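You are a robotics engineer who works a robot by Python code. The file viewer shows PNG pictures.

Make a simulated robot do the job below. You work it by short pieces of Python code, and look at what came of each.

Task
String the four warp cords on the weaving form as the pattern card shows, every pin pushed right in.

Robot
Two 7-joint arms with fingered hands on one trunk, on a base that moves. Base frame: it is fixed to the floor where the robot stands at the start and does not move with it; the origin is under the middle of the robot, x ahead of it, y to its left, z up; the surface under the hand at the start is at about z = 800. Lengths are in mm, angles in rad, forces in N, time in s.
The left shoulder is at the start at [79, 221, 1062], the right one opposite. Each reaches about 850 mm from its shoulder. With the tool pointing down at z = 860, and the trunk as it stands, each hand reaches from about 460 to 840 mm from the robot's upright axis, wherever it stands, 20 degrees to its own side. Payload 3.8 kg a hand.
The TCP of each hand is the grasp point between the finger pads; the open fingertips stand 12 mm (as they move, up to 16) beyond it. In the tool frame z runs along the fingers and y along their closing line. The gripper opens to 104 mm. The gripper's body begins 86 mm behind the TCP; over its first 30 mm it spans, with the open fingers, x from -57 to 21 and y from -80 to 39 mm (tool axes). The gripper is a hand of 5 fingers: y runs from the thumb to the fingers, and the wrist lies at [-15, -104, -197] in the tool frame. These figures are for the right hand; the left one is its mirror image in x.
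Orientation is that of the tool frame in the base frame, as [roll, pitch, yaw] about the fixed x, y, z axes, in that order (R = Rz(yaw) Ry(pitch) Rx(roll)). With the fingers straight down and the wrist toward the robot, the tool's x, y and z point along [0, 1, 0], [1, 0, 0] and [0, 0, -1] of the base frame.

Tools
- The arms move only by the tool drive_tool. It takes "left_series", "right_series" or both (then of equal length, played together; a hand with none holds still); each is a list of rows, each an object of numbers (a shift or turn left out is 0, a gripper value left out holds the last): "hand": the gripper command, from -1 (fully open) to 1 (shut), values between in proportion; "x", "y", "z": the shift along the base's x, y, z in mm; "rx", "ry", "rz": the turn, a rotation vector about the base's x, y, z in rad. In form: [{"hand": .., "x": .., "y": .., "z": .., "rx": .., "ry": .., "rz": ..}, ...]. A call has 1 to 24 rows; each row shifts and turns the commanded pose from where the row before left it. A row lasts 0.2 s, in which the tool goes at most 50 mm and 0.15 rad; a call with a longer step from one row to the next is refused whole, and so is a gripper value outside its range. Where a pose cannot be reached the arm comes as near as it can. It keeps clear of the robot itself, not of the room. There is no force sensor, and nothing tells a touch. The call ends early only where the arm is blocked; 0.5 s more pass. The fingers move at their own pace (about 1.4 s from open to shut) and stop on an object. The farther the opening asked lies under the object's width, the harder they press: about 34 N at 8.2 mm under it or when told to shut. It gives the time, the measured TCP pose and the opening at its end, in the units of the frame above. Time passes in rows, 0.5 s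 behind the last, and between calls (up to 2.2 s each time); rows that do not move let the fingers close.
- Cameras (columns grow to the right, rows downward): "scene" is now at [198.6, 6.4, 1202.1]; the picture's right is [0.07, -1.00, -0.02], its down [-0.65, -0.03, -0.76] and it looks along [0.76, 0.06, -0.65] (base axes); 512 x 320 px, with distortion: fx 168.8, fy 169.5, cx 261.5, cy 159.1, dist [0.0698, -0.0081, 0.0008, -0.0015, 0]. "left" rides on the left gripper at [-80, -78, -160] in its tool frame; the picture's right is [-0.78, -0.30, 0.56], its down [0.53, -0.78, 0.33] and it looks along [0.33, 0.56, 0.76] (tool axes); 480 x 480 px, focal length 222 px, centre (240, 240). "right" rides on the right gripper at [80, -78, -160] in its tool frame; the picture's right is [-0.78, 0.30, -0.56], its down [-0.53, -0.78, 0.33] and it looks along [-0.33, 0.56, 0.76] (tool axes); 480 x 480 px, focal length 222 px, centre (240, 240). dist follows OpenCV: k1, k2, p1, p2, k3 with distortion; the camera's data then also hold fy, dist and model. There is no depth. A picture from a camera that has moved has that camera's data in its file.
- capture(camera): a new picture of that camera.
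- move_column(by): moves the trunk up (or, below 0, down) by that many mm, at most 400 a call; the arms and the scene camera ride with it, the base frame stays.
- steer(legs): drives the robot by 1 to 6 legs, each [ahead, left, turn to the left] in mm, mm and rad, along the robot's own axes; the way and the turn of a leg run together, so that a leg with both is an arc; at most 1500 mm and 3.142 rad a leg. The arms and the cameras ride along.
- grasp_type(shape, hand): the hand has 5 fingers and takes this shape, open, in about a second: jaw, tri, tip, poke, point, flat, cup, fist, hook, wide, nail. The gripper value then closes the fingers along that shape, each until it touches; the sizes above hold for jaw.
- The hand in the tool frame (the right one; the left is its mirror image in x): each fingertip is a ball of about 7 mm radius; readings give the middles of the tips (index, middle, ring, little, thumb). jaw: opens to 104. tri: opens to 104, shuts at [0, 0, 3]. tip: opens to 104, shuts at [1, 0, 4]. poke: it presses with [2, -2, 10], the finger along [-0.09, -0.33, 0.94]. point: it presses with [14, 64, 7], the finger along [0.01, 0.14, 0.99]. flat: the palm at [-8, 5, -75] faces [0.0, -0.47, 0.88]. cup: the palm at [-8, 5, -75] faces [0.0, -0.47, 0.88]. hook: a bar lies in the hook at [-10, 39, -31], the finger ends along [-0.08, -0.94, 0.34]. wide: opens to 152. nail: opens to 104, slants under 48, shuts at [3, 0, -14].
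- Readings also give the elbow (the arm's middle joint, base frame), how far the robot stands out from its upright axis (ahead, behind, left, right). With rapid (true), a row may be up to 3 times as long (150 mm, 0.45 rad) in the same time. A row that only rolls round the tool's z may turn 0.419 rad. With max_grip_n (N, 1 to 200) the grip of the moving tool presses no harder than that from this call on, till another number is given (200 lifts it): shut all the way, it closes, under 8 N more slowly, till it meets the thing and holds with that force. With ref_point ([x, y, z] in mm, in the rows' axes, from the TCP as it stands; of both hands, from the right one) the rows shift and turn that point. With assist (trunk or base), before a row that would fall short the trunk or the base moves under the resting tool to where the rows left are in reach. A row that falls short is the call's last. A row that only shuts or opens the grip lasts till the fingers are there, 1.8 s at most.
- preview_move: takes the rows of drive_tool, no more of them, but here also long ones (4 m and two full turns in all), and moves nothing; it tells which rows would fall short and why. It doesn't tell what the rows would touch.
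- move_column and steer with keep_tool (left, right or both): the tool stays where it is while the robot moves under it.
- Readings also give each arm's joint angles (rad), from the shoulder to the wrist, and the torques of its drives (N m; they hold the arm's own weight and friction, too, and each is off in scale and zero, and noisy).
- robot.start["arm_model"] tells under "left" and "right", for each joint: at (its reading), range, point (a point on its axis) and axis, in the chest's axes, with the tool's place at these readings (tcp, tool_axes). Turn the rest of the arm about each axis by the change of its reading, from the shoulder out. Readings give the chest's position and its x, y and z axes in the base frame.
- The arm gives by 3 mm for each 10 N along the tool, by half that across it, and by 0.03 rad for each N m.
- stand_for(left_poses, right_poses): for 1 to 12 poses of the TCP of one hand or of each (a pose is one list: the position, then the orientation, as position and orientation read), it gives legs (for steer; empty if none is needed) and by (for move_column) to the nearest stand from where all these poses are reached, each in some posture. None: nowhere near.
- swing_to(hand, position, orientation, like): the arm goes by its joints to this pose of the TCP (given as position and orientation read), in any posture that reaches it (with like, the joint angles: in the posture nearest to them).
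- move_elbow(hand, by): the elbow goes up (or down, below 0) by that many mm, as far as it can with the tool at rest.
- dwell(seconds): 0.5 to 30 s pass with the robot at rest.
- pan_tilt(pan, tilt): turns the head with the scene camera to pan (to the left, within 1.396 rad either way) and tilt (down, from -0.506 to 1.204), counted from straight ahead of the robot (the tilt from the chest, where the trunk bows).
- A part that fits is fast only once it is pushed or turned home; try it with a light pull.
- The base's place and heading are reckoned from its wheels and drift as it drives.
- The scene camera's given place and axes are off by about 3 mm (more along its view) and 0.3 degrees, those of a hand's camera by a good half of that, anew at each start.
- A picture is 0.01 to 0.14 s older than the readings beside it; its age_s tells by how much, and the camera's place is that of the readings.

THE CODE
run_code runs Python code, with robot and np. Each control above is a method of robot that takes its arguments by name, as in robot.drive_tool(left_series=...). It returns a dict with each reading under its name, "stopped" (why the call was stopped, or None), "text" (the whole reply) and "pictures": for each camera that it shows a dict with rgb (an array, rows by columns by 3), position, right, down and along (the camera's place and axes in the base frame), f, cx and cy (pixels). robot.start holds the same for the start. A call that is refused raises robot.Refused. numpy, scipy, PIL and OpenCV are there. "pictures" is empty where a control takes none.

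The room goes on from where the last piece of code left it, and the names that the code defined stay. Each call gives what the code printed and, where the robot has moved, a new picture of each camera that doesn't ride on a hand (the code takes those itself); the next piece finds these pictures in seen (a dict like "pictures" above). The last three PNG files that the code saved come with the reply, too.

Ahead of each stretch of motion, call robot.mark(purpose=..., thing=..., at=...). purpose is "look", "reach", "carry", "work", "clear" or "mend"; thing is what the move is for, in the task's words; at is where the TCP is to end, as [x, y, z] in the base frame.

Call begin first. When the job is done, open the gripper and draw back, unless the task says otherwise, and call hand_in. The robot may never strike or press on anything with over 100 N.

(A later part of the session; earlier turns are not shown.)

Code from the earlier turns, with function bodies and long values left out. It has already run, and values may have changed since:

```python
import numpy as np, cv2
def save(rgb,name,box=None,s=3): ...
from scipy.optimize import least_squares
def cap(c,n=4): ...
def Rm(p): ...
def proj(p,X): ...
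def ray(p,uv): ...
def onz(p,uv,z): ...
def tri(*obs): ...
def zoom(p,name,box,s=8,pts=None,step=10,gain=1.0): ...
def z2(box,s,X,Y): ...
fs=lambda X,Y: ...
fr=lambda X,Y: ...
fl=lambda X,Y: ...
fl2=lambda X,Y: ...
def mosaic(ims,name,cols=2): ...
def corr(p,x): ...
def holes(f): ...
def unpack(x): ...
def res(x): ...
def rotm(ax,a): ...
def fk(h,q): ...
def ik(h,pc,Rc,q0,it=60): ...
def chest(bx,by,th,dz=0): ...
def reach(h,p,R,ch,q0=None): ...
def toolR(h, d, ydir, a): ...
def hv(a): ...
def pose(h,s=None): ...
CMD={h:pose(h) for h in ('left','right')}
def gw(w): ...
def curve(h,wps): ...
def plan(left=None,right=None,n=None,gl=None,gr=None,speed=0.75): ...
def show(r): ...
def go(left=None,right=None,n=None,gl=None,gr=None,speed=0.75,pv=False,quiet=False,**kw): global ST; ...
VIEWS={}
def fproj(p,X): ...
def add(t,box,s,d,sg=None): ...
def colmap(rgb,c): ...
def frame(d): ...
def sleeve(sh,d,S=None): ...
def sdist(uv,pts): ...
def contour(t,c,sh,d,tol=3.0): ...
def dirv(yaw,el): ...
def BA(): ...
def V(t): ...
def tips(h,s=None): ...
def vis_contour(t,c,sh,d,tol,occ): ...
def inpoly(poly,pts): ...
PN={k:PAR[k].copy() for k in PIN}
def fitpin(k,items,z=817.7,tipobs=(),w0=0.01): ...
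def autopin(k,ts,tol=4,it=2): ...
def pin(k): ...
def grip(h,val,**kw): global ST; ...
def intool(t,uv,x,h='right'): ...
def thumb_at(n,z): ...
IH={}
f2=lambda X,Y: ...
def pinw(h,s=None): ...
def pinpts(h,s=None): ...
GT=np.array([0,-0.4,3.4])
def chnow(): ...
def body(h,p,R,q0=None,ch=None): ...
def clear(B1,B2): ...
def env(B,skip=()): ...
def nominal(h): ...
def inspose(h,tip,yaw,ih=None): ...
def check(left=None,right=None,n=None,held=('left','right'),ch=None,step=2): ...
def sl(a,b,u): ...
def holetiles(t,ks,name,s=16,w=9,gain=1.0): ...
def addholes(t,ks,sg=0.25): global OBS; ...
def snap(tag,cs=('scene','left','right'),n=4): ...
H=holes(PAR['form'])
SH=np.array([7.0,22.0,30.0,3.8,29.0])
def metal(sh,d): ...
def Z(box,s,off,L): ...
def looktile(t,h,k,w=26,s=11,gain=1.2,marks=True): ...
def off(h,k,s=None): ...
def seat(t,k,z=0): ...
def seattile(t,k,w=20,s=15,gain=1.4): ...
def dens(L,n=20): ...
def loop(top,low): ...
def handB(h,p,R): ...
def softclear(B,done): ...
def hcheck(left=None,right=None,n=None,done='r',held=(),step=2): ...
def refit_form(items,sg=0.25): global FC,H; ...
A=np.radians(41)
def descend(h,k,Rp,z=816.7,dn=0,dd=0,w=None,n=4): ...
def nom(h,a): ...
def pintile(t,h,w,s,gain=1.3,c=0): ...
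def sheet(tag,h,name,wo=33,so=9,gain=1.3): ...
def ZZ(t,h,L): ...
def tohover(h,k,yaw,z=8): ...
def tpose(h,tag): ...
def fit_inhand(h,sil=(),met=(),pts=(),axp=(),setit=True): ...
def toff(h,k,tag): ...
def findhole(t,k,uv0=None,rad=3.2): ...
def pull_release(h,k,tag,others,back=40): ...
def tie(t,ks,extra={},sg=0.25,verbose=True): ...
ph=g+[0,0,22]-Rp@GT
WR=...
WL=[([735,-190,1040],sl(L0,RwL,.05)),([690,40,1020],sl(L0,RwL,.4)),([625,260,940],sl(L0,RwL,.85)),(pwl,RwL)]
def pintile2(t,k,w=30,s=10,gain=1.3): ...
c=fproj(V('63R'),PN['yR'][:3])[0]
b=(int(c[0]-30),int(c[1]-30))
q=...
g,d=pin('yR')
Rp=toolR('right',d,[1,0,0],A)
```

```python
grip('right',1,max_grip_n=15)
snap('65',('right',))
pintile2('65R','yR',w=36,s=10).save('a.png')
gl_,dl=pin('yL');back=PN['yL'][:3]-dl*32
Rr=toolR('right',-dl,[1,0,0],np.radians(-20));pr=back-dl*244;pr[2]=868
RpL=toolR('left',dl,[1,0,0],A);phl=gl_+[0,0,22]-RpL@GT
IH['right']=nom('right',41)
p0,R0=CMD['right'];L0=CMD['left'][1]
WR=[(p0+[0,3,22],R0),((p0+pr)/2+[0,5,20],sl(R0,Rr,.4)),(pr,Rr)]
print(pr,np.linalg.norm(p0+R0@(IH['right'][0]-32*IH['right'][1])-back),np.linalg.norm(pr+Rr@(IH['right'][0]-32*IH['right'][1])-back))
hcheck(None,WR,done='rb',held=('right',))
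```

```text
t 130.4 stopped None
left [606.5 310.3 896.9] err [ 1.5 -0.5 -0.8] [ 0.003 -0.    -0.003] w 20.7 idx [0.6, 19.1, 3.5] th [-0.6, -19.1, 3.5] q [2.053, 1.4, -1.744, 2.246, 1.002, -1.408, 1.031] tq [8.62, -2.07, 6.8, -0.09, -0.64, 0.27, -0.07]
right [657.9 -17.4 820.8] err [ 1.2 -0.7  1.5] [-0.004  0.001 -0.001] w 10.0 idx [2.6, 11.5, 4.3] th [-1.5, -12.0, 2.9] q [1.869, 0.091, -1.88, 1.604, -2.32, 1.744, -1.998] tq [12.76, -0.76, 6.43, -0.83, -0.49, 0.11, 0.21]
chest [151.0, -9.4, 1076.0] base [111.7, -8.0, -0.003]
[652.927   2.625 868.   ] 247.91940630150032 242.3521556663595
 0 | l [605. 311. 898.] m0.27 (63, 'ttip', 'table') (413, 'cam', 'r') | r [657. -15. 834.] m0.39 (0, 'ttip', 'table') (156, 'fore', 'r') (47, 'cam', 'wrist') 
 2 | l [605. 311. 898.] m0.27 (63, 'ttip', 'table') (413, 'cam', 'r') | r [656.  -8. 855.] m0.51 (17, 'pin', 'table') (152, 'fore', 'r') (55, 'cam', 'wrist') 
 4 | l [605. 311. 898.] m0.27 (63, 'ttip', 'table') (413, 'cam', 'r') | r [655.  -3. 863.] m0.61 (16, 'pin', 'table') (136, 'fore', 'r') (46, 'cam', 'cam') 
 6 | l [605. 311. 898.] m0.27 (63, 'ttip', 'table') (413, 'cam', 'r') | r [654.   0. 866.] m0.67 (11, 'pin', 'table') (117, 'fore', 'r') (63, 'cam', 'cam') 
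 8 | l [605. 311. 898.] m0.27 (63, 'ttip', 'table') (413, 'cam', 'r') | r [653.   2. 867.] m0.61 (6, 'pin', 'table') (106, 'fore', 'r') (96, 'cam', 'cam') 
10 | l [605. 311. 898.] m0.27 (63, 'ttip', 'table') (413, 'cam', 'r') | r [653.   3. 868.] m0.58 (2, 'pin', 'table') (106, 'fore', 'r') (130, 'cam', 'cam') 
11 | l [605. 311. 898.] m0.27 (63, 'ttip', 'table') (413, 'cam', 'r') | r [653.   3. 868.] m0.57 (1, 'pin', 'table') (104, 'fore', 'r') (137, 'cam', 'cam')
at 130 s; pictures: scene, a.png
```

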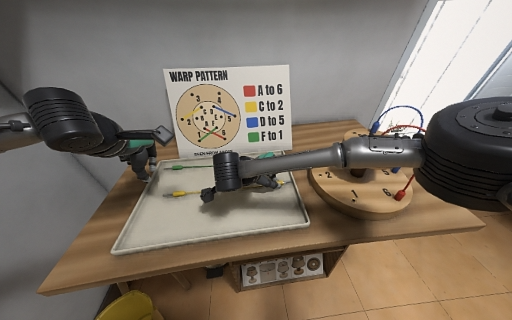

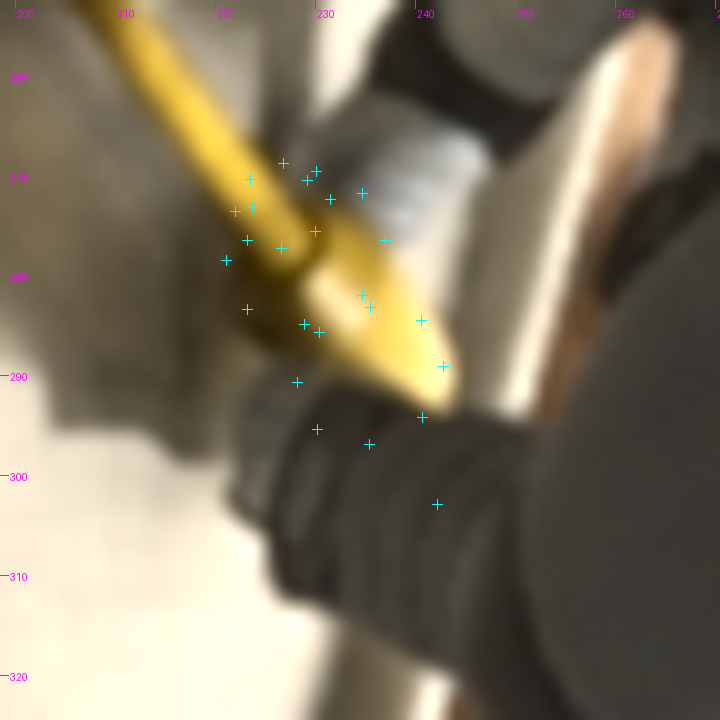

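```python
c=fproj(V('65R'),PN['yR'][:3])[0];b=(int(c[0]-36),int(c[1]-36));print(b)
q=np.array(Z(b,10,(0,0),[(345,213),(385,255),(420,300),(448,345),(454,385),(443,408)]))
fit_inhand('right',sil=[('65R',q)],pts=[('65R',-31,np.array(Z(b,10,(0,0),[(293,250)])[0]),0.7)],setit=True)
print(pinw('right'),PN['yR'])
sh,d=pinw('right')
mosaic([zoom(VIEWS['65R'],None,(b[0],b[1],b[0]+72,b[1]+72),10,pts=fproj(V('65R'),sleeve(sh,d)[::3]),gain=2.2),zoom(VIEWS['64R'],None,(b[0],b[1],b[0]+72,b[1]+72),10,gain=2.2)],'a.png')
for t in VIEWS:
    if t[-1]=='R' and int(''.join(ch for ch in t if ch.isdigit()) or 0)>=48: s=VIEWS[t]['state'];print(t,s['right_gripper_width'],s['right_fingertips'][0],s['right_fingertips'][4],pose('right',s)[0])
```

```text
(199, 253)
right sh [-15.4   2.1  18.8] tip [-37.4   5.4  38.5] a,b [41.8  6.4] grip at 22.1 off [ 0.4 -0.1  0.5] 
 res [ 0.2 -0.9 -0.   0.1  0.3 -0.1 -0.4  0.1  0.   0.2  0.1]
(array([663.86 , -40.67 , 816.795]), array([ 0.271, -0.962, -0.011])) [660.589 -35.316 817.717  -1.407   0.001]
48R 4.3 [-0.3, 12.7, 5.3] [0.3, -12.7, 4.6] [590.4 -32.  818.6]
49R 5.2 [0.9, 12.1, 5.6] [0.3, -11.8, 3.0] [587.5  -6.2 867.6]
53R 5.5 [0.9, 12.1, 5.6] [0.9, -11.8, 2.9] [ 713.1 -361.1 1037.8]
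54R 5.5 [0.9, 12.1, 5.6] [0.9, -11.8, 2.9] [ 706.2 -366.9  887.7]
55R 5.5 [0.9, 12.1, 5.6] [0.9, -11.8, 2.9] [ 706.2 -366.9  887.8]
56R 5.3 [0.9, 12.1, 5.6] [0.9, -11.8, 2.9] [ 704.9 -366.   888.4]
57R 5.3 [0.9, 12.1, 5.6] [0.9, -11.8, 2.9] [ 705.8 -368.   887.5]
58R 5.3 [0.9, 12.1, 5.6] [0.9, -11.8, 2.9] [ 705.7 -367.6  887.3]
59R 6.7 [0.9, 12.1, 5.6] [0.9, -11.8, 2.9] [ 706.5 -366.4  871.3]
60R 5.0 [0.9, 12.1, 5.6] [1.8, -9.4, 2.7] [ 704.4 -366.6  848.9]
61R 4.6 [0.9, 10.6, 4.8] [1.0, -10.3, 3.3] [ 704.1 -365.7  850.2]
62R 32.6 [0.7, 23.1, 4.7] [-0.1, -24.8, 2.2] [ 690.5 -393.8  882.3]
63R 20.0 [1.0, 18.1, 4.3] [-0.2, -18.8, 2.8] [660.5 -20.6 844.4]
64R 20.0 [1.0, 18.1, 4.3] [-0.2, -18.8, 2.8] [656.9 -16.5 819.3]
65R 10.0 [2.6, 11.5, 4.3] [-1.5, -12.0, 2.9] [657.9 -17.4 820.8]
at 130 s; pictures: a.png
```

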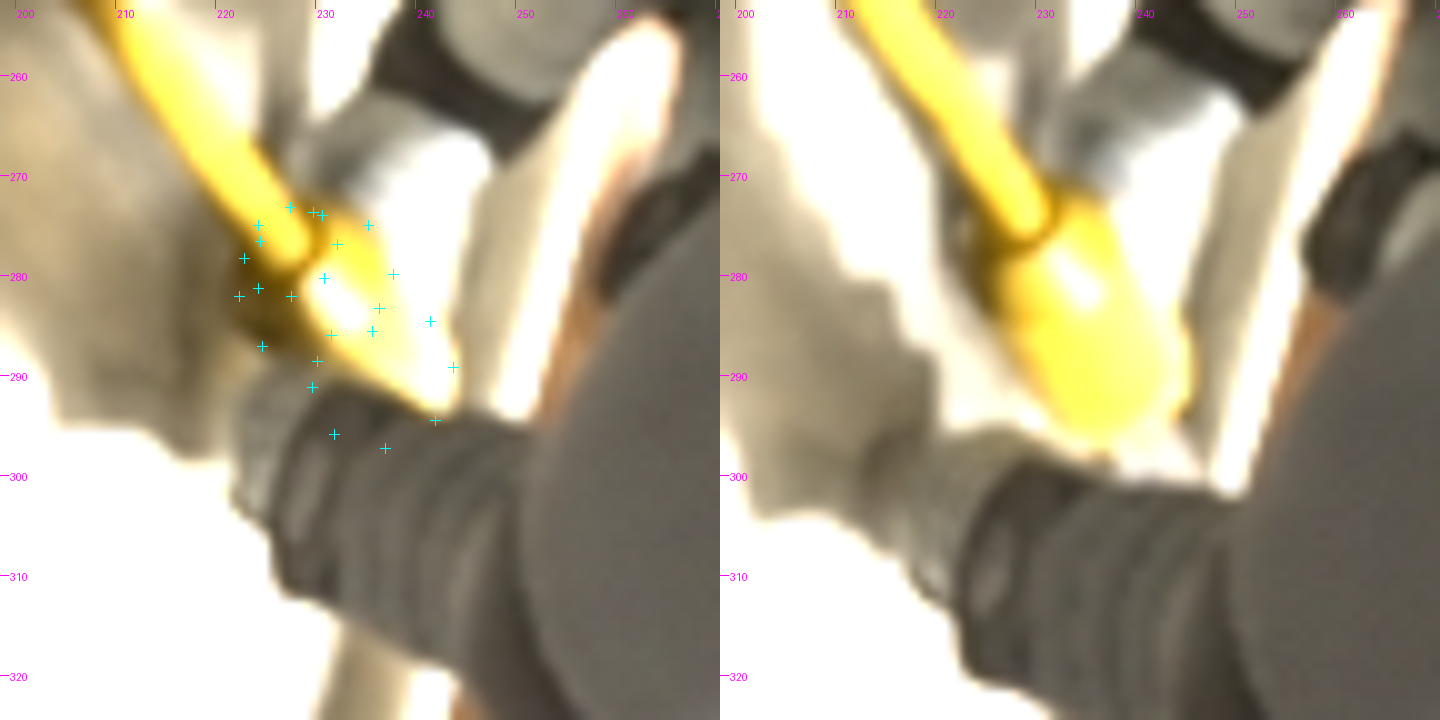

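```python
snap('65',('scene',),n=12)
c=fproj(V('65S'),PN['yR'][:3])[0];print(c)
d0=dirv(*PN['yR'][3:]);P0=[PN['yR'][:3]+d0*u for u in (0,SH[4])]
bx=(c[0]-16,c[1]-14,c[0]+20,c[1]+14)
mosaic([zoom(VIEWS[t],None,bx,18,pts=fproj(V(t),P0),gain=1.2) for t in ('62S','63S','65S')]+[zoom(VIEWS['65S'],None,bx,18,pts=fproj(V('65S'),[sh,sh+d*SH[4]]),gain=1.2)],'a.png')
print([onz(V('63R'),np.array(u),z).round(1) for u,z in [((222,275),810.8),((216,294),810.8),((227.5,288),819.5),((231,274),819.5)]])
```

```text
[282.339 182.004]
[array([688.3, -54.4, 810.8]), array([667.9, -61.2, 810.8]), array([678.7, -62.6, 819.5]), array([692.9, -56. , 819.5])]
at 130 s; pictures: a.png
```

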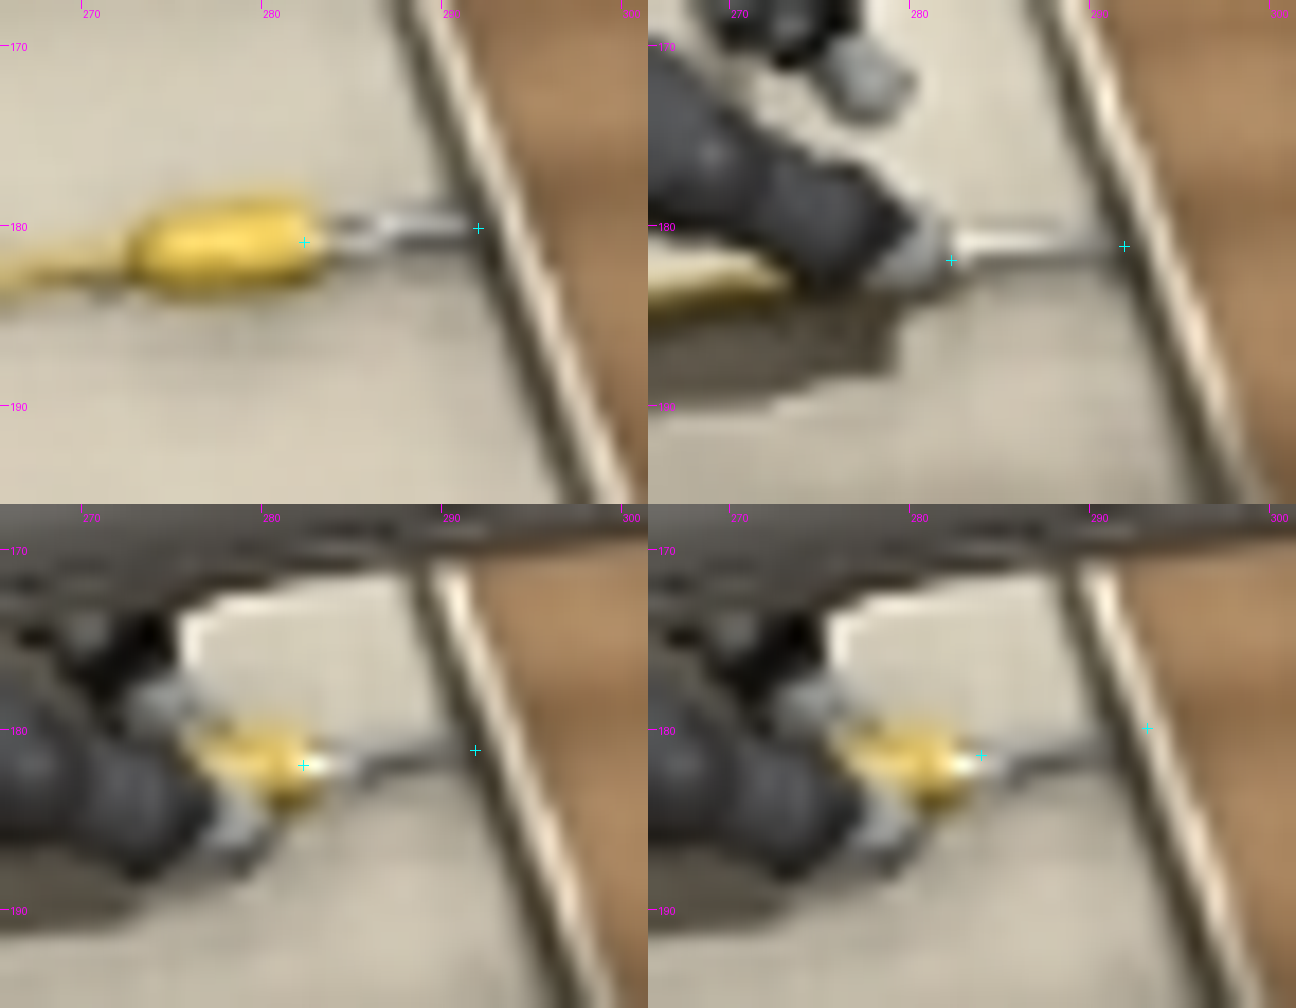

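```python
IH['right']=nom('right',41);IH['right']=(IH['right'][0]+IH['right'][1]*3,IH['right'][1])
pr=back-dl*245;pr[2]=872
WR=[(p0+[0,3,22],R0),((p0+pr)/2+[0,5,20],sl(R0,Rr,.4)),(pr,Rr)]
pl0=CMD['left'][0]
WL=[(pl0*.6+phl*.4+[0,3,5],sl(L0,RpL,.3)),(phl+[0,0,3],RpL)]
hcheck(WL,WR,done='rb',held=('right',),step=1);go(WL,WR,pv=True)
```

```text
0 | l [605. 309. 896.] m0.27 (61, 'ttip', 'table') (407, 'cam', 'r') | r [657. -15. 834.] m0.39 (0, 'ttip', 'table') (156, 'fore', 'r') (41, 'cam', 'wrist') 
 1 | l [605. 304. 891.] m0.26 (56, 'ttip', 'table') (396, 'cam', 'r') | r [657. -12. 847.] m0.43 (13, 'ttip', 'table') (158, 'fore', 'r') (27, 'cam', 'wrist') 
 2 | l [605. 298. 886.] m0.26 (51, 'ttip', 'table') (382, 'cam', 'r') | r [656.  -8. 856.] m0.51 (18, 'pin', 'table') (152, 'fore', 'r') (25, 'cam', 'cam') 
 3 | l [604. 292. 880.] m0.27 (45, 'ttip', 'table') (369, 'cam', 'r') | r [656.  -5. 862.] m0.56 (19, 'pin', 'table') (145, 'fore', 'r') (-7, 'cam', 'cam') 
 4 | l [604. 287. 875.] m0.27 (40, 'ttip', 'table') (356, 'cam', 'r') | r [655.  -3. 865.] m0.61 (17, 'pin', 'table') (136, 'fore', 'r') (-22, 'cam', 'cam') 
 5 | l [604. 282. 870.] m0.28 (35, 'ttip', 'table') (345, 'cam', 'r') | r [655.  -2. 867.] m0.67 (15, 'pin', 'table') (126, 'fore', 'r') (-9, 'cam', 'cam') 
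 6 | l [604. 277. 865.] m0.26 (30, 'ttip', 'table') (334, 'cam', 'r') | r [654.  -1. 869.] m0.67 (12, 'pin', 'table') (118, 'fore', 'r') (15, 'cam', 'cam') 
 7 | l [604. 272. 860.] m0.23 (25, 'ttip', 'table') (325, 'cam', 'r') | r [654.   0. 870.] m0.63 (10, 'pin', 'table') (112, 'fore', 'r') (36, 'wrist', 'cam') 
 8 | l [604. 267. 855.] m0.20 (20, 'ttip', 'table') (316, 'cam', 'r') | r [654.   1. 871.] m0.61 (7, 'pin', 'table') (107, 'fore', 'r') (42, 'wrist', 'cam') 
 9 | l [604. 262. 850.] m0.17 (16, 'ttip', 'table') (309, 'cam', 'r') | r [653.   1. 872.] m0.59 (5, 'pin', 'table') (106, 'fore', 'r') (52, 'wrist', 'cam') 
10 | l [604. 259. 847.] m0.16 (12, 'ttip', 'table') (305, 'cam', 'r') | r [653.   2. 872.] m0.57 (3, 'pin', 'table') (106, 'fore', 'r') (60, 'wrist', 'cam') 
11 | l [604. 258. 845.] m0.15 (11, 'ttip', 'table') (303, 'cam', 'r') | r [653.   2. 872.] m0.57 (2, 'pin', 'table') (104, 'fore', 'r') (65, 'wrist', 'cam') 
12 rows every row is in reach
left fingertips at the last pose, as now bent (base frame): [[623.0, 264.0, 842.0], [605.0, 233.0, 886.0], [601.0, 240.0, 903.0], [599.0, 244.0, 916.0], [586.0, 255.0, 842.0]]
right fingertips at the last pose, as now bent (base frame): [[665.0, 8.0, 870.0], [656.0, -26.0, 919.0], [656.0, -44.0, 921.0], [658.0, -56.0, 922.0], [643.0, -1.0, 869.0]]
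at 130 s; pictures: scene
```

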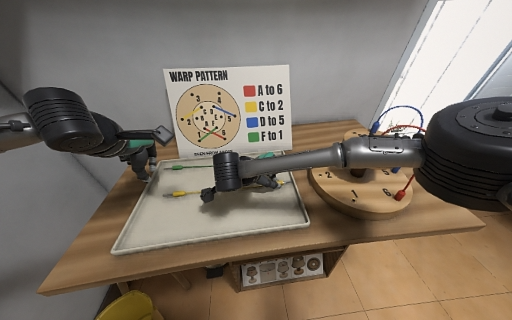

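```python
robot.mark(purpose='carry',thing='yellow cord: lift right pin',at=list(pr))
r=go(None,WR,max_grip_n=18)
snap('66')
autopin('yL',['66L','66S'])
mosaic([pintile('66R','right',18,16,1.3,c=-14),pintile('66S','right',15,20,1.1),pintile2('66L','yL'),zoom(VIEWS['66L'],None,(0,0,480,480),1)],'a.png')
```

```text
t 133.3 stopped None
left [606.6 310.5 896.9] err [ 1.6 -0.3 -0.8] [ 0.001 -0.    -0.003] w 20.7 idx [0.6, 19.1, 3.5] th [-0.6, -19.1, 3.5] q [2.063, 1.403, -1.735, 2.25, 1.012, -1.417, 1.026] tq [9.04, -2.45, 6.74, -0.12, -0.66, 0.28, -0.05]
right [655.6  -0.  871.3] err [ 2.5 -1.6 -0.7] [ 0.001 -0.001 -0.002] w 9.4 idx [0.4, 11.1, 4.2] th [1.1, -12.7, 3.0] q [1.676, 0.71, -1.452, 1.948, -2.112, 1.056, -1.878] tq [13.57, 0.37, 8.44, 0.16, -0.53, -0.57, 0.04]
chest [152.7, -7.4, 1072.1] base [111.7, -8.0, -0.003]
yL [598.777 264.151 817.882   1.695  -0.003] moved [-1.56  -9.418 -0.004 -0.067 -0.   ] rms 0.45
yL [598.21  264.238 817.931   1.72   -0.003] moved [-0.567  0.087  0.049  0.025 -0.   ] rms 0.63
at 134 s; pictures: scene, a.png
```

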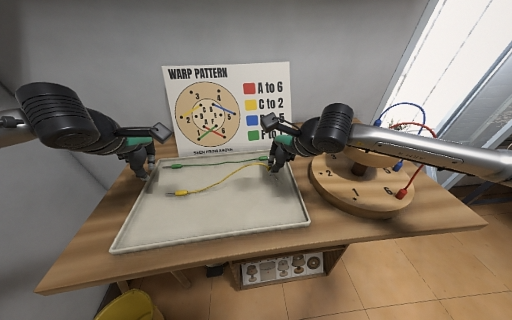

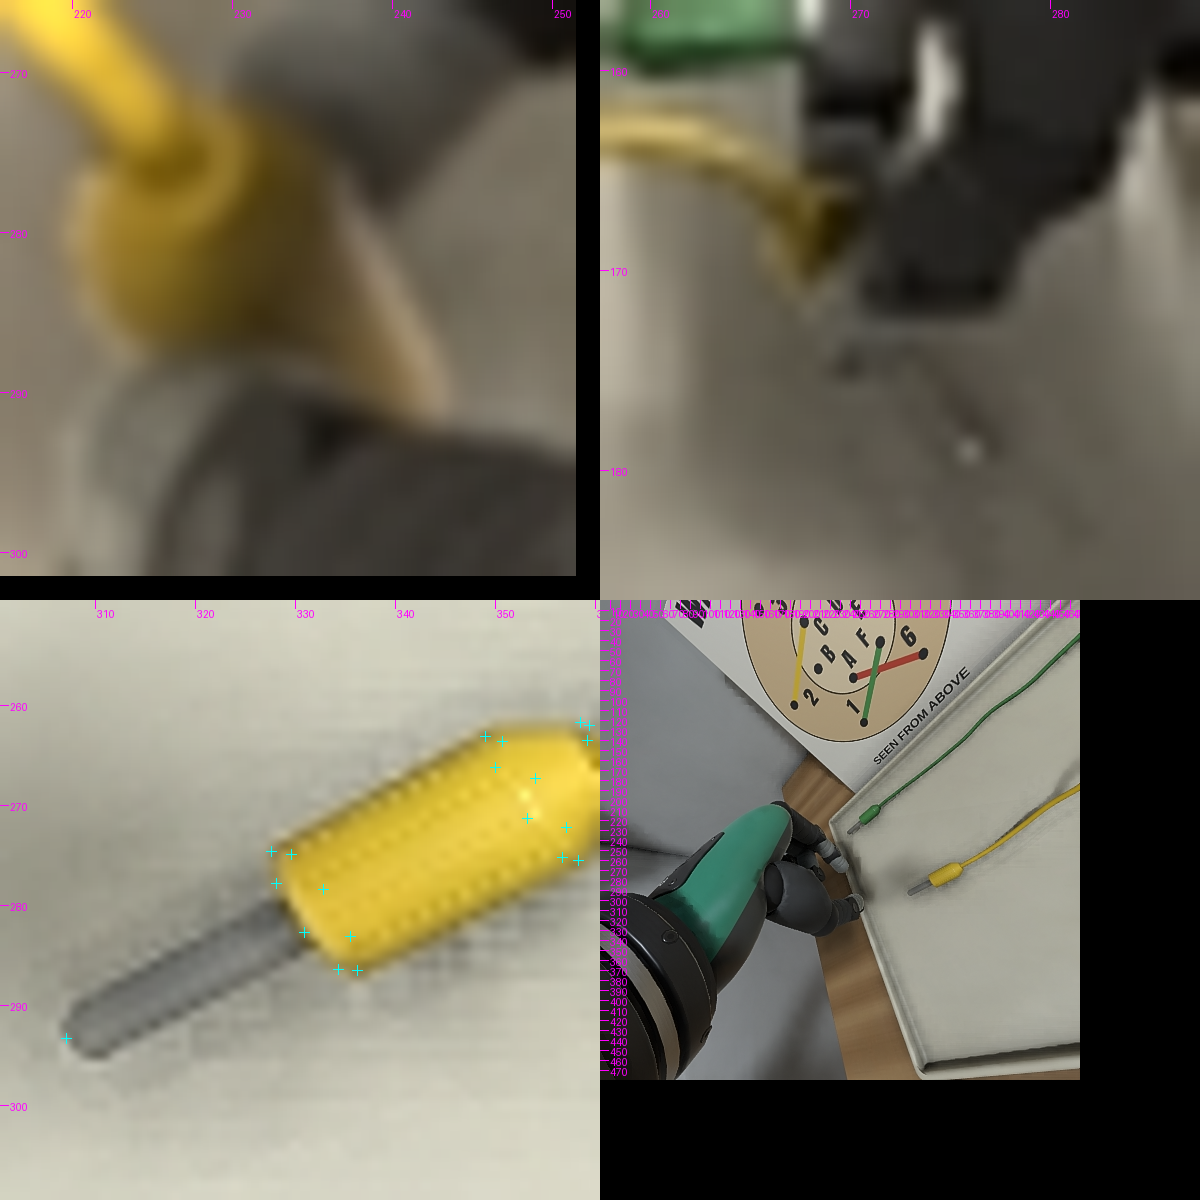

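```python
gl_,dl=pin('yL');RpL=toolR('left',dl,[1,0,0],A);phl=gl_+[0,0,20]-RpL@GT
WL=[(pl0*.5+phl*.5+[0,3,6],sl(L0,RpL,.55)),(phl,RpL)]
hcheck(WL,None,done='rb',held=('right',),step=1)
out,_,_=plan(WL,None);txt=robot.preview_move(**out)['text'];print(txt[:200])
if 'every row is in reach' in txt:
    robot.mark(purpose='reach',thing='yellow cord: left pin',at=list(gl_))
    r=go(WL,None)
    snap('67')
    autopin('yL',['67L'])
    mosaic([pintile2('67L','yL'),pintile('67L','right',25,12)],'a.png')
```

```text
0 | l [605. 307. 895.] m0.26 (60, 'ttip', 'table') (400, 'cam', 'r') | r [653.   2. 872.] m0.56 (2, 'pin', 'table') (104, 'fore', 'r') (127, 'cam', 'cam') 
 1 | l [604. 297. 888.] m0.25 (53, 'ttip', 'table') (375, 'cam', 'r') | r [653.   2. 872.] m0.56 (2, 'pin', 'table') (104, 'fore', 'r') (108, 'cam', 'cam') 
 2 | l [603. 286. 878.] m0.26 (43, 'ttip', 'table') (351, 'cam', 'r') | r [653.   2. 872.] m0.56 (2, 'pin', 'table') (104, 'fore', 'r') (94, 'cam', 'cam') 
 3 | l [602. 272. 866.] m0.23 (31, 'ttip', 'table') (328, 'cam', 'r') | r [653.   2. 872.] m0.56 (2, 'pin', 'table') (104, 'fore', 'r') (90, 'cam', 'cam') 
 4 | l [601. 257. 850.] m0.17 (15, 'ttip', 'table') (308, 'cam', 'r') | r [653.   2. 872.] m0.56 (2, 'pin', 'table') (104, 'fore', 'r') (74, 'wrist', 'cam') 
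 5 | l [601. 248. 840.] m0.15 (6, 'ttip', 'table') (301, 'cam', 'r') | r [653.   2. 872.] m0.56 (2, 'pin', 'table') (104, 'fore', 'r') (65, 'wrist', 'cam') 
every row is in reach
left fingertips at the last pose, as now bent (base frame): [[620.0, 254.0, 837.0], [601.0, 224.0, 881.0], [597.0, 230.0, 898.0], [596.0, 235.0, 911.0], [583.0, 247.0, 837.0]]
t 135.3 stopped None
left [602.5 248.6 841.2] err [1.5 0.4 0.7] [ 0.002 -0.    -0.002] w 20.7 idx [0.6, 19.1, 3.5] th [-0.6, -19.1, 3.5] q [1.984, 0.836, -1.958, 2.155, 0.768, -1.843, 1.204] tq [12.21, -0.21, 6.05, -0.06, -0.75, -0.59, -0.04]
right [655.6   0.3 871.2] err [ 2.5 -1.3 -0.8] [ 0.001 -0.001 -0.002] w 9.3 idx [0.4, 11.1, 4.2] th [-0.7, -12.2, 2.7] q [1.674, 0.709, -1.454, 1.946, -2.114, 1.054, -1.878] tq [12.85, 0.52, 8.18, -0.11, -0.61, -0.61, 0.09]
chest [151.5, -8.1, 1074.8] base [111.7, -8.0, -0.003]
yL [600.708 265.58  817.587   1.777  -0.007] moved [ 2.498  1.342 -0.343  0.057 -0.005] rms 0.93
yL [600.494 265.583 817.552   1.841  -0.001] moved [-0.215  0.003 -0.035  0.064  0.006] rms 0.89
at 135 s; pictures: scene, a.png
```

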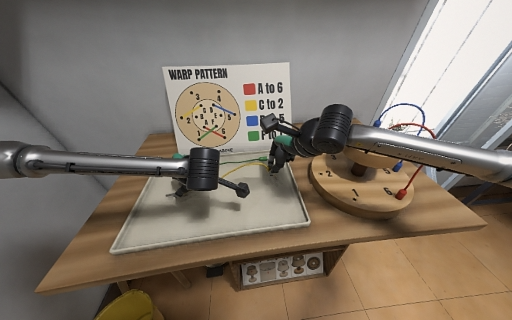

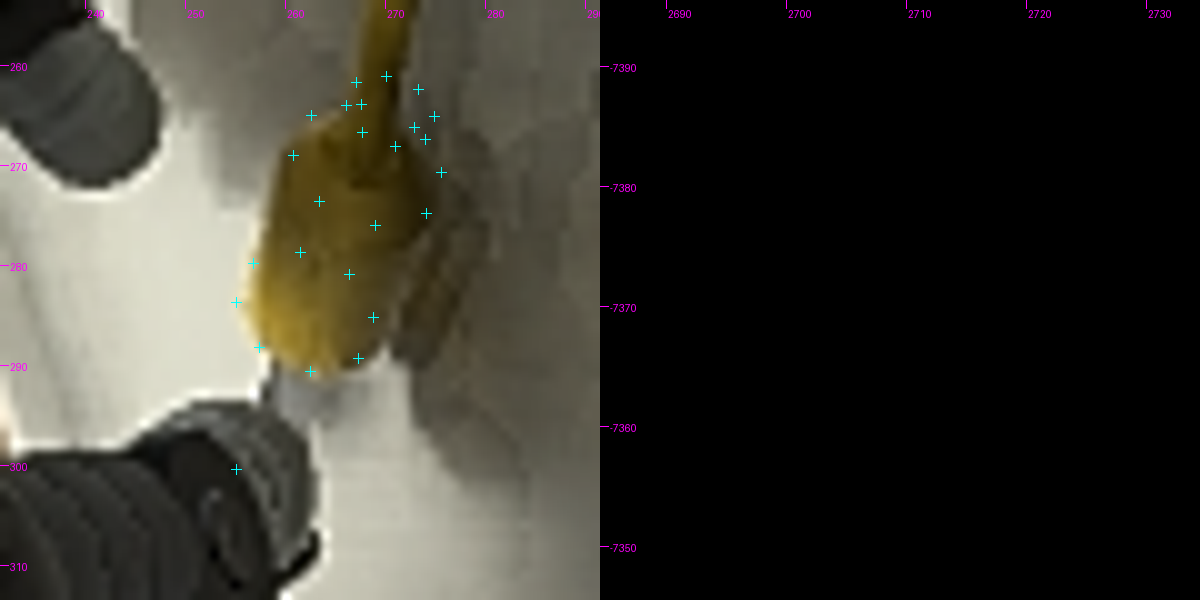

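```python
c=fproj(V('67L'),PN['yL'][:3])[0];b=(int(c[0]-30),int(c[1]-30));print(b)
q=np.array(Z(b,10,(0,0),[(276,170),(262,230),(249,300),(262,345),(315,380),(365,365),(388,335),(405,280),(433,215),(425,160),(320,123)]))
PN['yL'][:]=[598.21,264.238,817.8,1.72,0]
fitpin('yL',[('67L',q)])
mosaic([pintile2('67L','yL',gain=2),pintile2('66L','yL')],'a.png')
```

```text
(232, 254)
yL [599.016 265.147 817.669   1.904  -0.002] moved [ 0.806  0.909 -0.131  0.184 -0.002] rms 0.67
at 135 s; pictures: a.png
```

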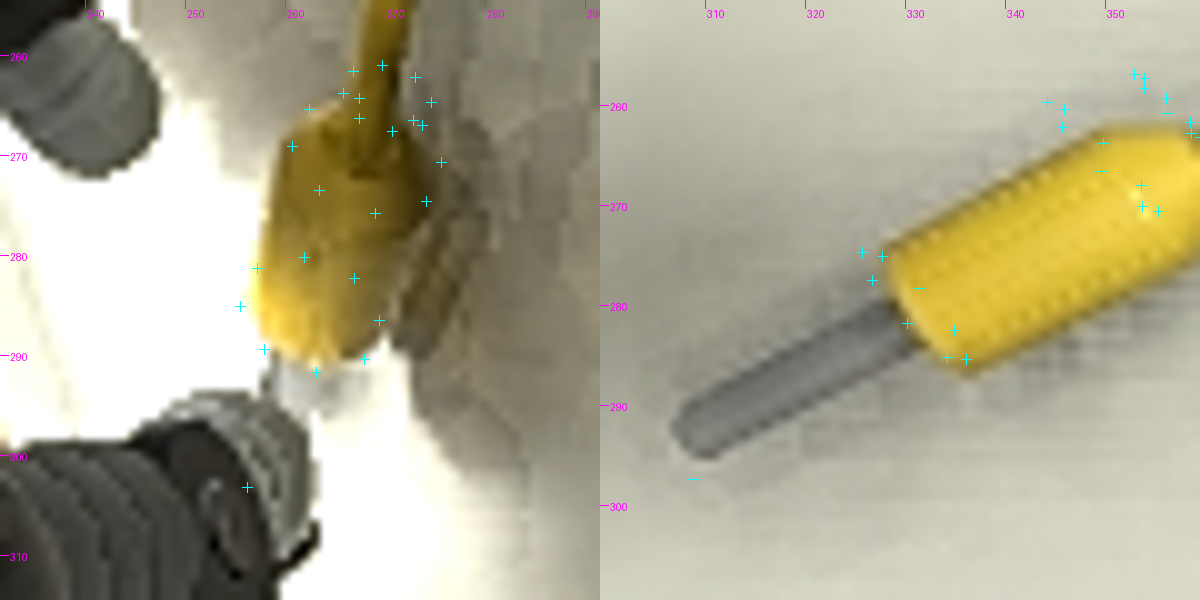

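```python
def fitpin2(k,items,pts=(),x0=None,z=817.7,sz=0.3,se=0.01):
    x0=PN[k].copy() if x0 is None else np.array(x0,float)
    def f(x):
        d=dirv(x[3],x[4]);r=[[(x[2]-z)/sz,x[4]/se]]
        for t,q in items:r.append(sdist(fproj(V(t),sleeve(x[:3],d)),q)/0.8)
        for t,s_,uv in pts:r.append((fproj(V(t),x[:3]+d*s_)[0]-uv)/0.6)
        return np.concatenate(r)
    s=least_squares(f,x0,x_scale=[1,1,1,.03,.03],loss='soft_l1');PN[k]=s.x;print(k,s.x,s.fun.round(1))
fitpin2('yL',[('67L',q)],[('67L',-31,np.array([268.4,270.0]))],x0=[598.21,264.238,817.8,1.72,0])
print(fproj(V('67R'),PN['yL'][:3]))
mosaic([pintile2('67L','yL',gain=1.6),pintile2('67S','yL',w=20,s=15),zoom(VIEWS['67L'],None,(0,0,480,480),1),zoom(VIEWS['67R'],None,(0,0,480,480),1)],'a.png')
```

```text
yL [598.732 268.676 817.662   1.858  -0.007] [-0.1 -0.7  1.   0.1 -1.4 -3.3 -2.2 -0.   1.1  0.3  0.3 -0.   0.7  1.8 -4.6]
[[-36.969 199.583]]
at 135 s; pictures: a.png
```

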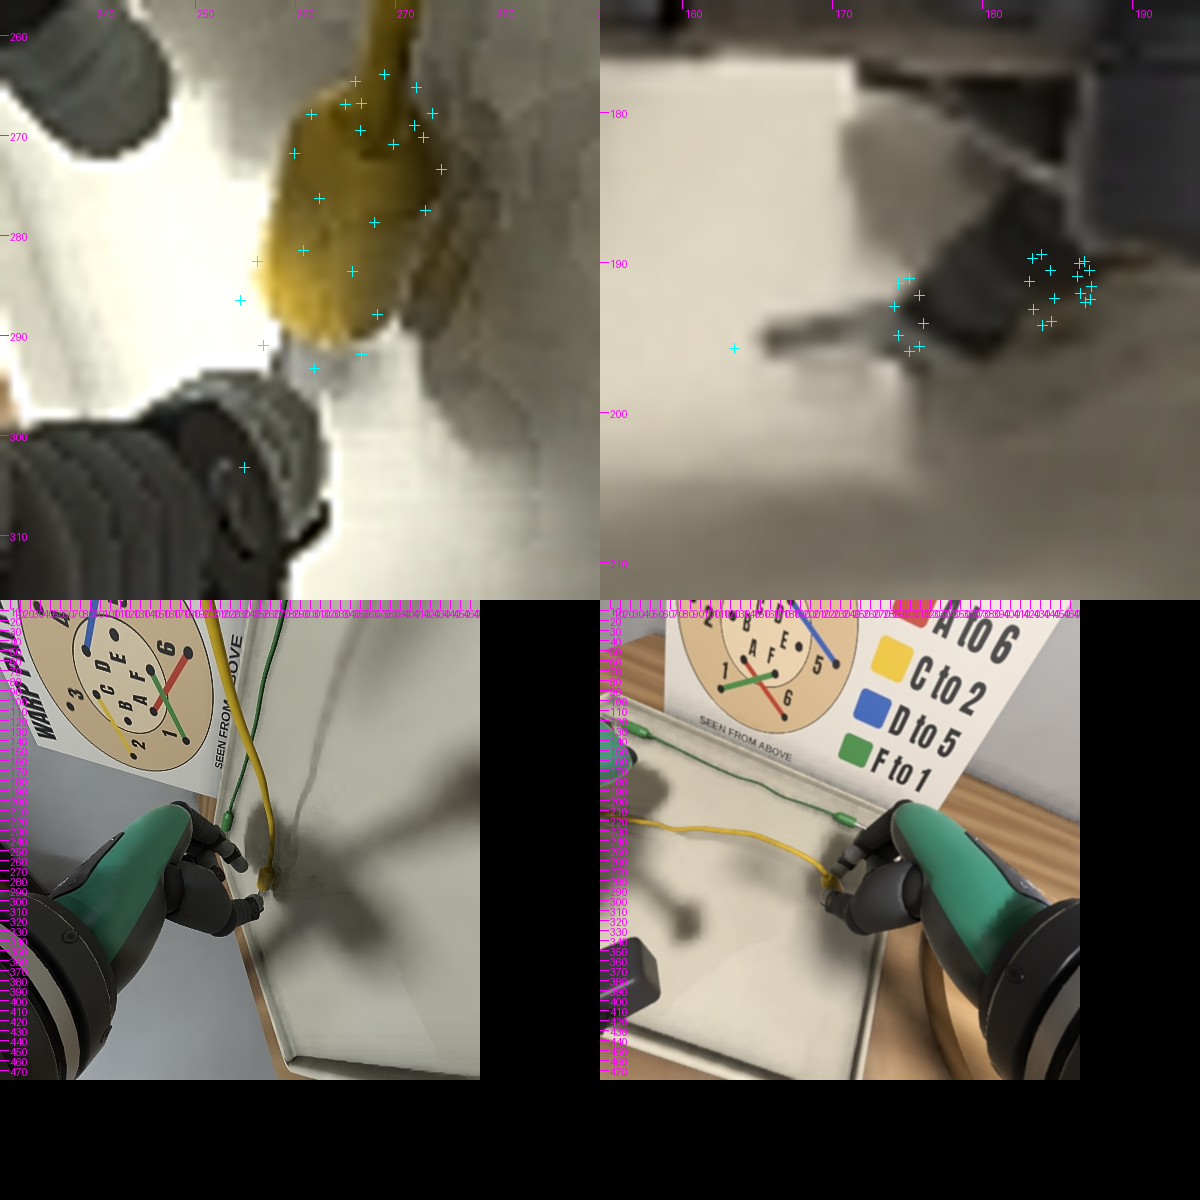

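```python
q66=contour('66L','y',np.array([598.21,264.238,817.8]),dirv(1.72,0),2.5)
fitpin2('yL',[('67L',q),('66L',q66[::max(1,len(q66)//14)])],[('67L',-31,np.array([268.4,270.0])),('66L',SH[4]-1.5,np.array([308.6,292.6]))],x0=[598.21,264.238,817.8,1.72,-0.1],sz=1,se=0.3)
mosaic([pintile2('67L','yL',gain=1.6),pintile2('67S','yL',w=20,s=15),pintile2('66L','yL'),pintile2('66S','yL',w=20,s=15)],'a.png')
```

```text
yL [598.143 263.197 818.404   1.714  -0.142] [ 0.7 -0.5  1.6  0.8 -0.4 -1.7 -1.8 -1.1 -0.2 -1.2 -0.2  1.   2.9 -1.8 -1.4 -0.9 -0.8 -0.7 -0.3 -0.2 -0.5 -0.3 -0.1  0.   0.4  0.3  0.7  0.9  0.8 -0.7  0.8
  1.   3.8 -0.2]
at 135 s; pictures: a.png
```

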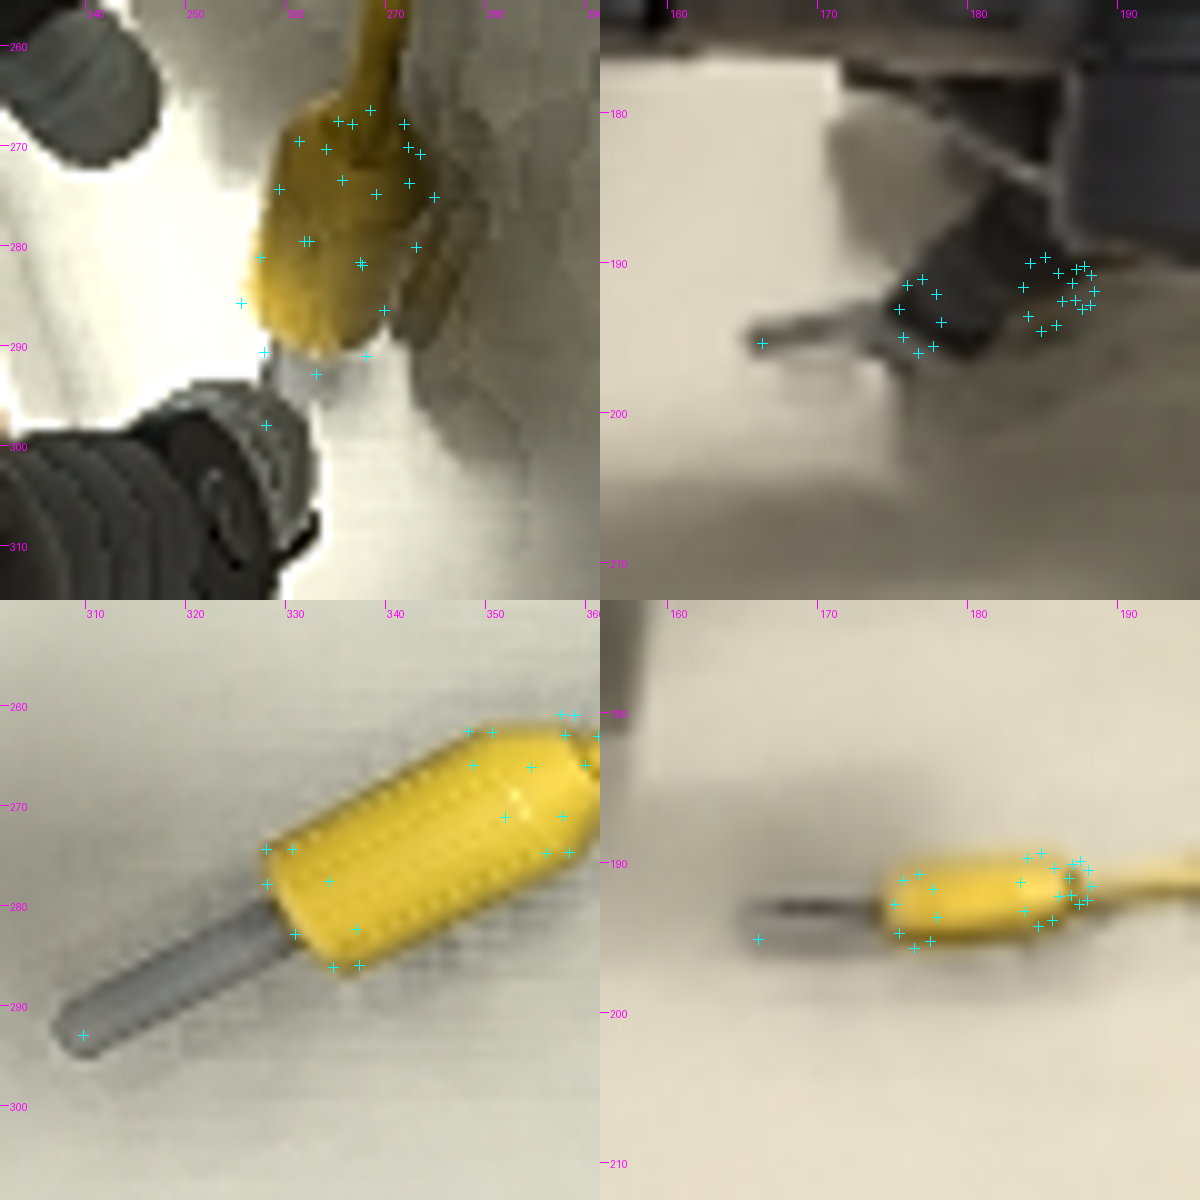

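```python
fitpin2('yL',[('67L',q)],[('67L',-31,np.array([268.4,270.0])),('67S',SH[4]-0.5,np.array([165.3,195.2])),('67S',12,np.array([171.0,194.0]))],x0=[598.21,264.238,817.8,1.72,-0.1],sz=1.5,se=0.3)
mosaic([pintile2('67L','yL',gain=1.6),pintile2('67S','yL',w=20,s=15)],'a.png')
```

```text
yL [600.577 268.228 815.629   1.73   -0.141] [-1.4 -0.5  1.   0.4 -0.5 -0.7  0.   0.2  0.7 -0.   0.4  1.1  1.6  0.2 -1.2  0.3  0.3  1.   0.4]
at 135 s; pictures: a.png
```

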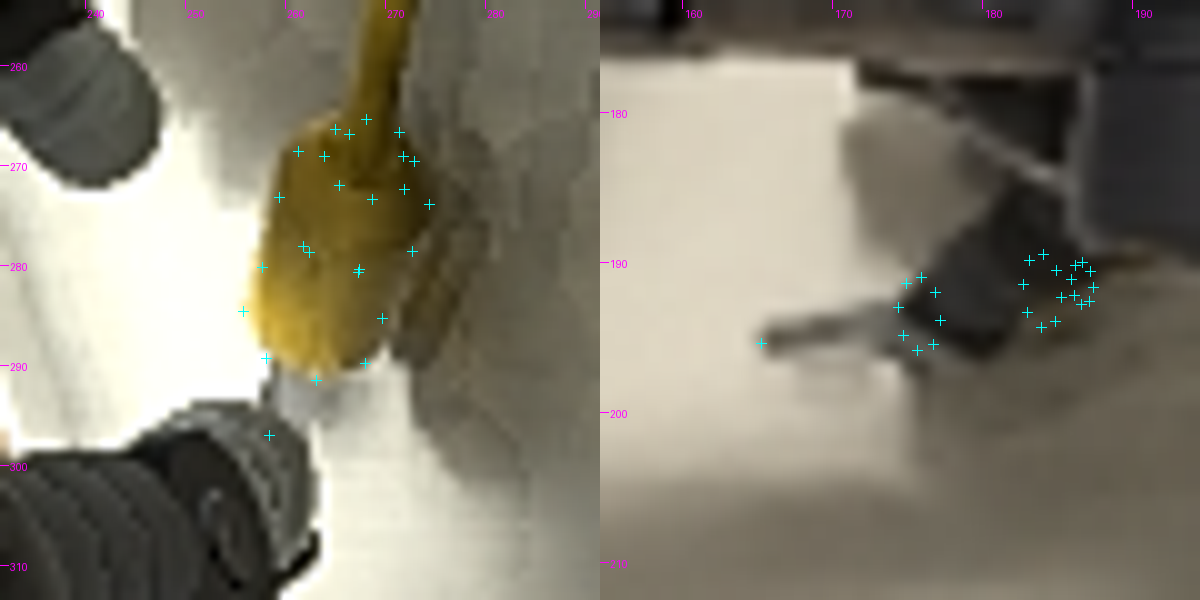

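```python
PN['yL'][:]=[599.2,265.0,817.7,1.725,0]
gl_,dl=pin('yL');RpL=toolR('left',dl,[1,0,0],A)
descend('left','yL',RpL,z=817.8)
snap('68',('left',))
pintile2('68L','yL',w=36,s=10,gain=1.8).save('a.png')
```

```text
t 136.6 stopped None
left [601.2 248.7 820. ] err [ 0.6  0.  -0.4] [ 0.003 -0.001 -0.005] w 20.8 idx [0.6, 19.1, 3.5] th [0.8, -18.9, 3.2] q [1.943, 0.831, -1.977, 2.145, 0.73, -1.826, 1.232] tq [12.32, 0.29, 6.05, 0.48, -0.56, -0.43, -0.06]
right [655.7   0.1 870.9] err [ 2.6 -1.5 -1.1] [ 0.001 -0.001 -0.002] w 9.3 idx [0.4, 11.1, 4.2] th [-0.7, -12.2, 2.7] q [1.674, 0.709, -1.456, 1.944, -2.114, 1.054, -1.878] tq [13.27, -0.1, 8.21, 0.19, -0.6, -0.6, 0.11]
chest [151.6, -8.3, 1074.8] base [111.7, -8.0, -0.003]
tips z [817.782 818.094] n [ 18.589 -19.411] along [0.244 0.389]
at 137 s; pictures: scene, a.png
```

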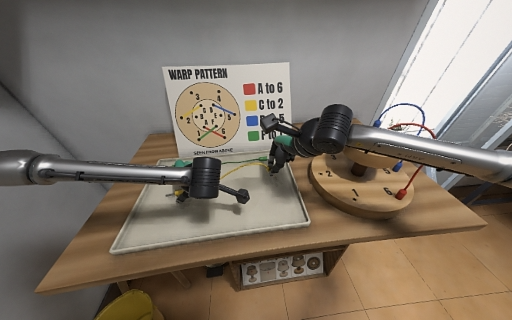

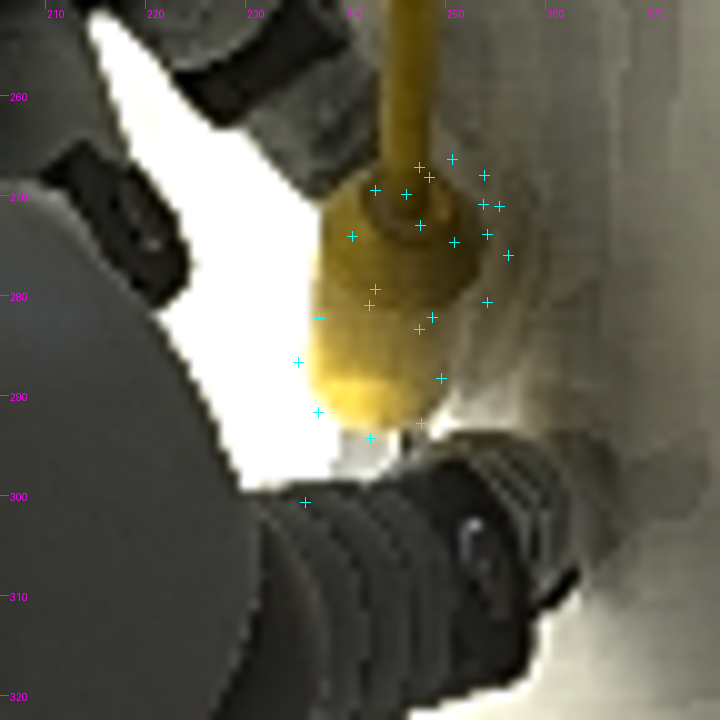

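```python
grip('left',1,max_grip_n=15)
snap('69')
IH['left']=nom('left',49)
mosaic([pintile('69L','left',18,16,1.8,c=-14),pintile('69S','left',15,20,1.1)],'a.png')
for yl in (-10,-20,-30,-40):
  for yr in (-85,-95,-105):
    pl,Rl=inspose('left',H['C']+[0,0,-SH[4]],yl);pr_,Rr_=inspose('right',H['2']+[0,0,10],yr)
    pr2,_=inspose('right',H['2']+[0,0,-SH[4]],yr)
    BL,el,ml=body('left',pl,Rl);BR,er,mr=body('right',pr_,Rr_);BR2,er2,mr2=body('right',pr2,Rr_)
    BL=handB('left',pl,Rl)+BL[12:];BR=handB('right',pr_,Rr_)+BR[12:];BR2=handB('right',pr2,Rr_)+BR2[12:]
    print(yl,yr,'m %.2f %.2f %.2f'%(ml,mr,mr2),'e',round(el,2),round(er,2),round(er2,2),env(BL[2:]),softclear(BL,'rb'),env(BR[2:]),env(BR2[2:]),softclear(BR,'rb'),clear(BL,BR))
```

```text
t 137.5 stopped None
left [601.7 248.7 819.9] err [ 1.1  0.  -0.5] [ 0.003 -0.001 -0.005] w 10.0 idx [-0.4, 11.7, 3.9] th [-0.5, -12.0, 3.1] q [1.943, 0.831, -1.977, 2.143, 0.728, -1.824, 1.232] tq [12.42, 0.08, 6.04, 0.86, -0.4, -0.34, -0.03]
right [655.7   0.2 870.8] err [ 2.6 -1.4 -1.2] [ 0.001 -0.001 -0.002] w 9.3 idx [0.4, 11.1, 4.2] th [-0.7, -12.2, 2.7] q [1.672, 0.709, -1.456, 1.944, -2.114, 1.054, -1.878] tq [13.45, 0.13, 8.48, 0.13, -0.64, -0.58, 0.08]
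chest [151.6, -8.2, 1074.8] base [111.7, -8.0, -0.003]
-10 -85 m 0.48 0.30 0.32 e 0.0 0.0 0.0 (18, 'idip', 'top') ((34, 'itip', 'D'), (42, 'itip', 'b')) (4, 'ipip', 'top') (8, 'litp', 'low') ((43, 'ipip', 'A'), (64, 'iprox', 'r')) (0, 'wrist', 'cam')
-10 -95 m 0.48 0.26 0.28 e 0.0 0.0 0.0 (18, 'idip', 'top') ((34, 'itip', 'D'), (42, 'itip', 'b')) (11, 'ipip', 'top') (8, 'litp', 'low') ((47, 'ipip', 'A'), (71, 'iprox', 'r')) (-11, 'wrist', 'cam')
-10 -105 m 0.48 0.22 0.24 e 0.0 0.0 0.0 (18, 'idip', 'top') ((34, 'itip', 'D'), (42, 'itip', 'b')) (19, 'ipip', 'top') (9, 'litp', 'low') ((52, 'ipip', 'A'), (77, 'ipip', 'r')) (-19, 'wrist', 'cam')
-20 -85 m 0.44 0.30 0.32 e 0.0 0.0 0.0 (18, 'idip', 'top') ((32, 'itip', 'D'), (40, 'itip', 'b')) (4, 'ipip', 'top') (8, 'litp', 'low') ((43, 'ipip', 'A'), (64, 'iprox', 'r')) (27, 'wrist', 'cam')
-20 -95 m 0.44 0.26 0.28 e 0.0 0.0 0.0 (18, 'idip', 'top') ((32, 'itip', 'D'), (40, 'itip', 'b')) (11, 'ipip', 'top') (8, 'litp', 'low') ((47, 'ipip', 'A'), (71, 'iprox', 'r')) (13, 'wrist', 'cam')
-20 -105 m 0.44 0.22 0.24 e 0.0 0.0 0.0 (18, 'idip', 'top') ((32, 'itip', 'D'), (40, 'itip', 'b')) (19, 'ipip', 'top') (9, 'litp', 'low') ((52, 'ipip', 'A'), (77, 'ipip', 'r')) (-1, 'fore', 'cam')
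-30 -85 m 0.36 0.30 0.32 e 0.0 0.0 0.0 (18, 'idip', 'top') ((30, 'itip', 'D'), (38, 'itip', 'b')) (4, 'ipip', 'top') (8, 'litp', 'low') ((43, 'ipip', 'A'), (64, 'iprox', 'r')) (51, 'fore', 'cam')
-30 -95 m 0.36 0.26 0.28 e 0.0 0.0 0.0 (18, 'idip', 'top') ((30, 'itip', 'D'), (38, 'itip', 'b')) (11, 'ipip', 'top') (8, 'litp', 'low') ((47, 'ipip', 'A'), (71, 'iprox', 'r')) (34, 'fore', 'cam')
-30 -105 m 0.36 0.22 0.24 e 0.0 0.0 0.0 (18, 'idip', 'top') ((30, 'itip', 'D'), (38, 'itip', 'b')) (19, 'ipip', 'top') (9, 'litp', 'low') ((52, 'ipip', 'A'), (77, 'ipip', 'r')) (17, 'fore', 'cam')
-40 -85 m 0.21 0.30 0.32 e 0.0 0.0 0.0 (18, 'idip', 'top') ((29, 'itip', 'D'), (36, 'idip', 'b')) (4, 'ipip', 'top') (8, 'litp', 'low') ((43, 'ipip', 'A'), (64, 'iprox', 'r')) (54, 'fore', 'cam')
-40 -95 m 0.21 0.26 0.28 e 0.0 0.0 0.0 (18, 'idip', 'top') ((29, 'itip', 'D'), (36, 'idip', 'b')) (11, 'ipip', 'top') (8, 'litp', 'low') ((47, 'ipip', 'A'), (71, 'iprox', 'r')) (27, 'fore', 'wrist')
-40 -105 m 0.21 0.22 0.24 e 0.0 0.0 0.0 (18, 'idip', 'top') ((29, 'itip', 'D'), (36, 'idip', 'b')) (19, 'ipip', 'top') (9, 'litp', 'low') ((52, 'ipip', 'A'), (77, 'ipip', 'r')) (4, 'fore', 'wrist')
at 138 s; pictures: scene, a.png
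```

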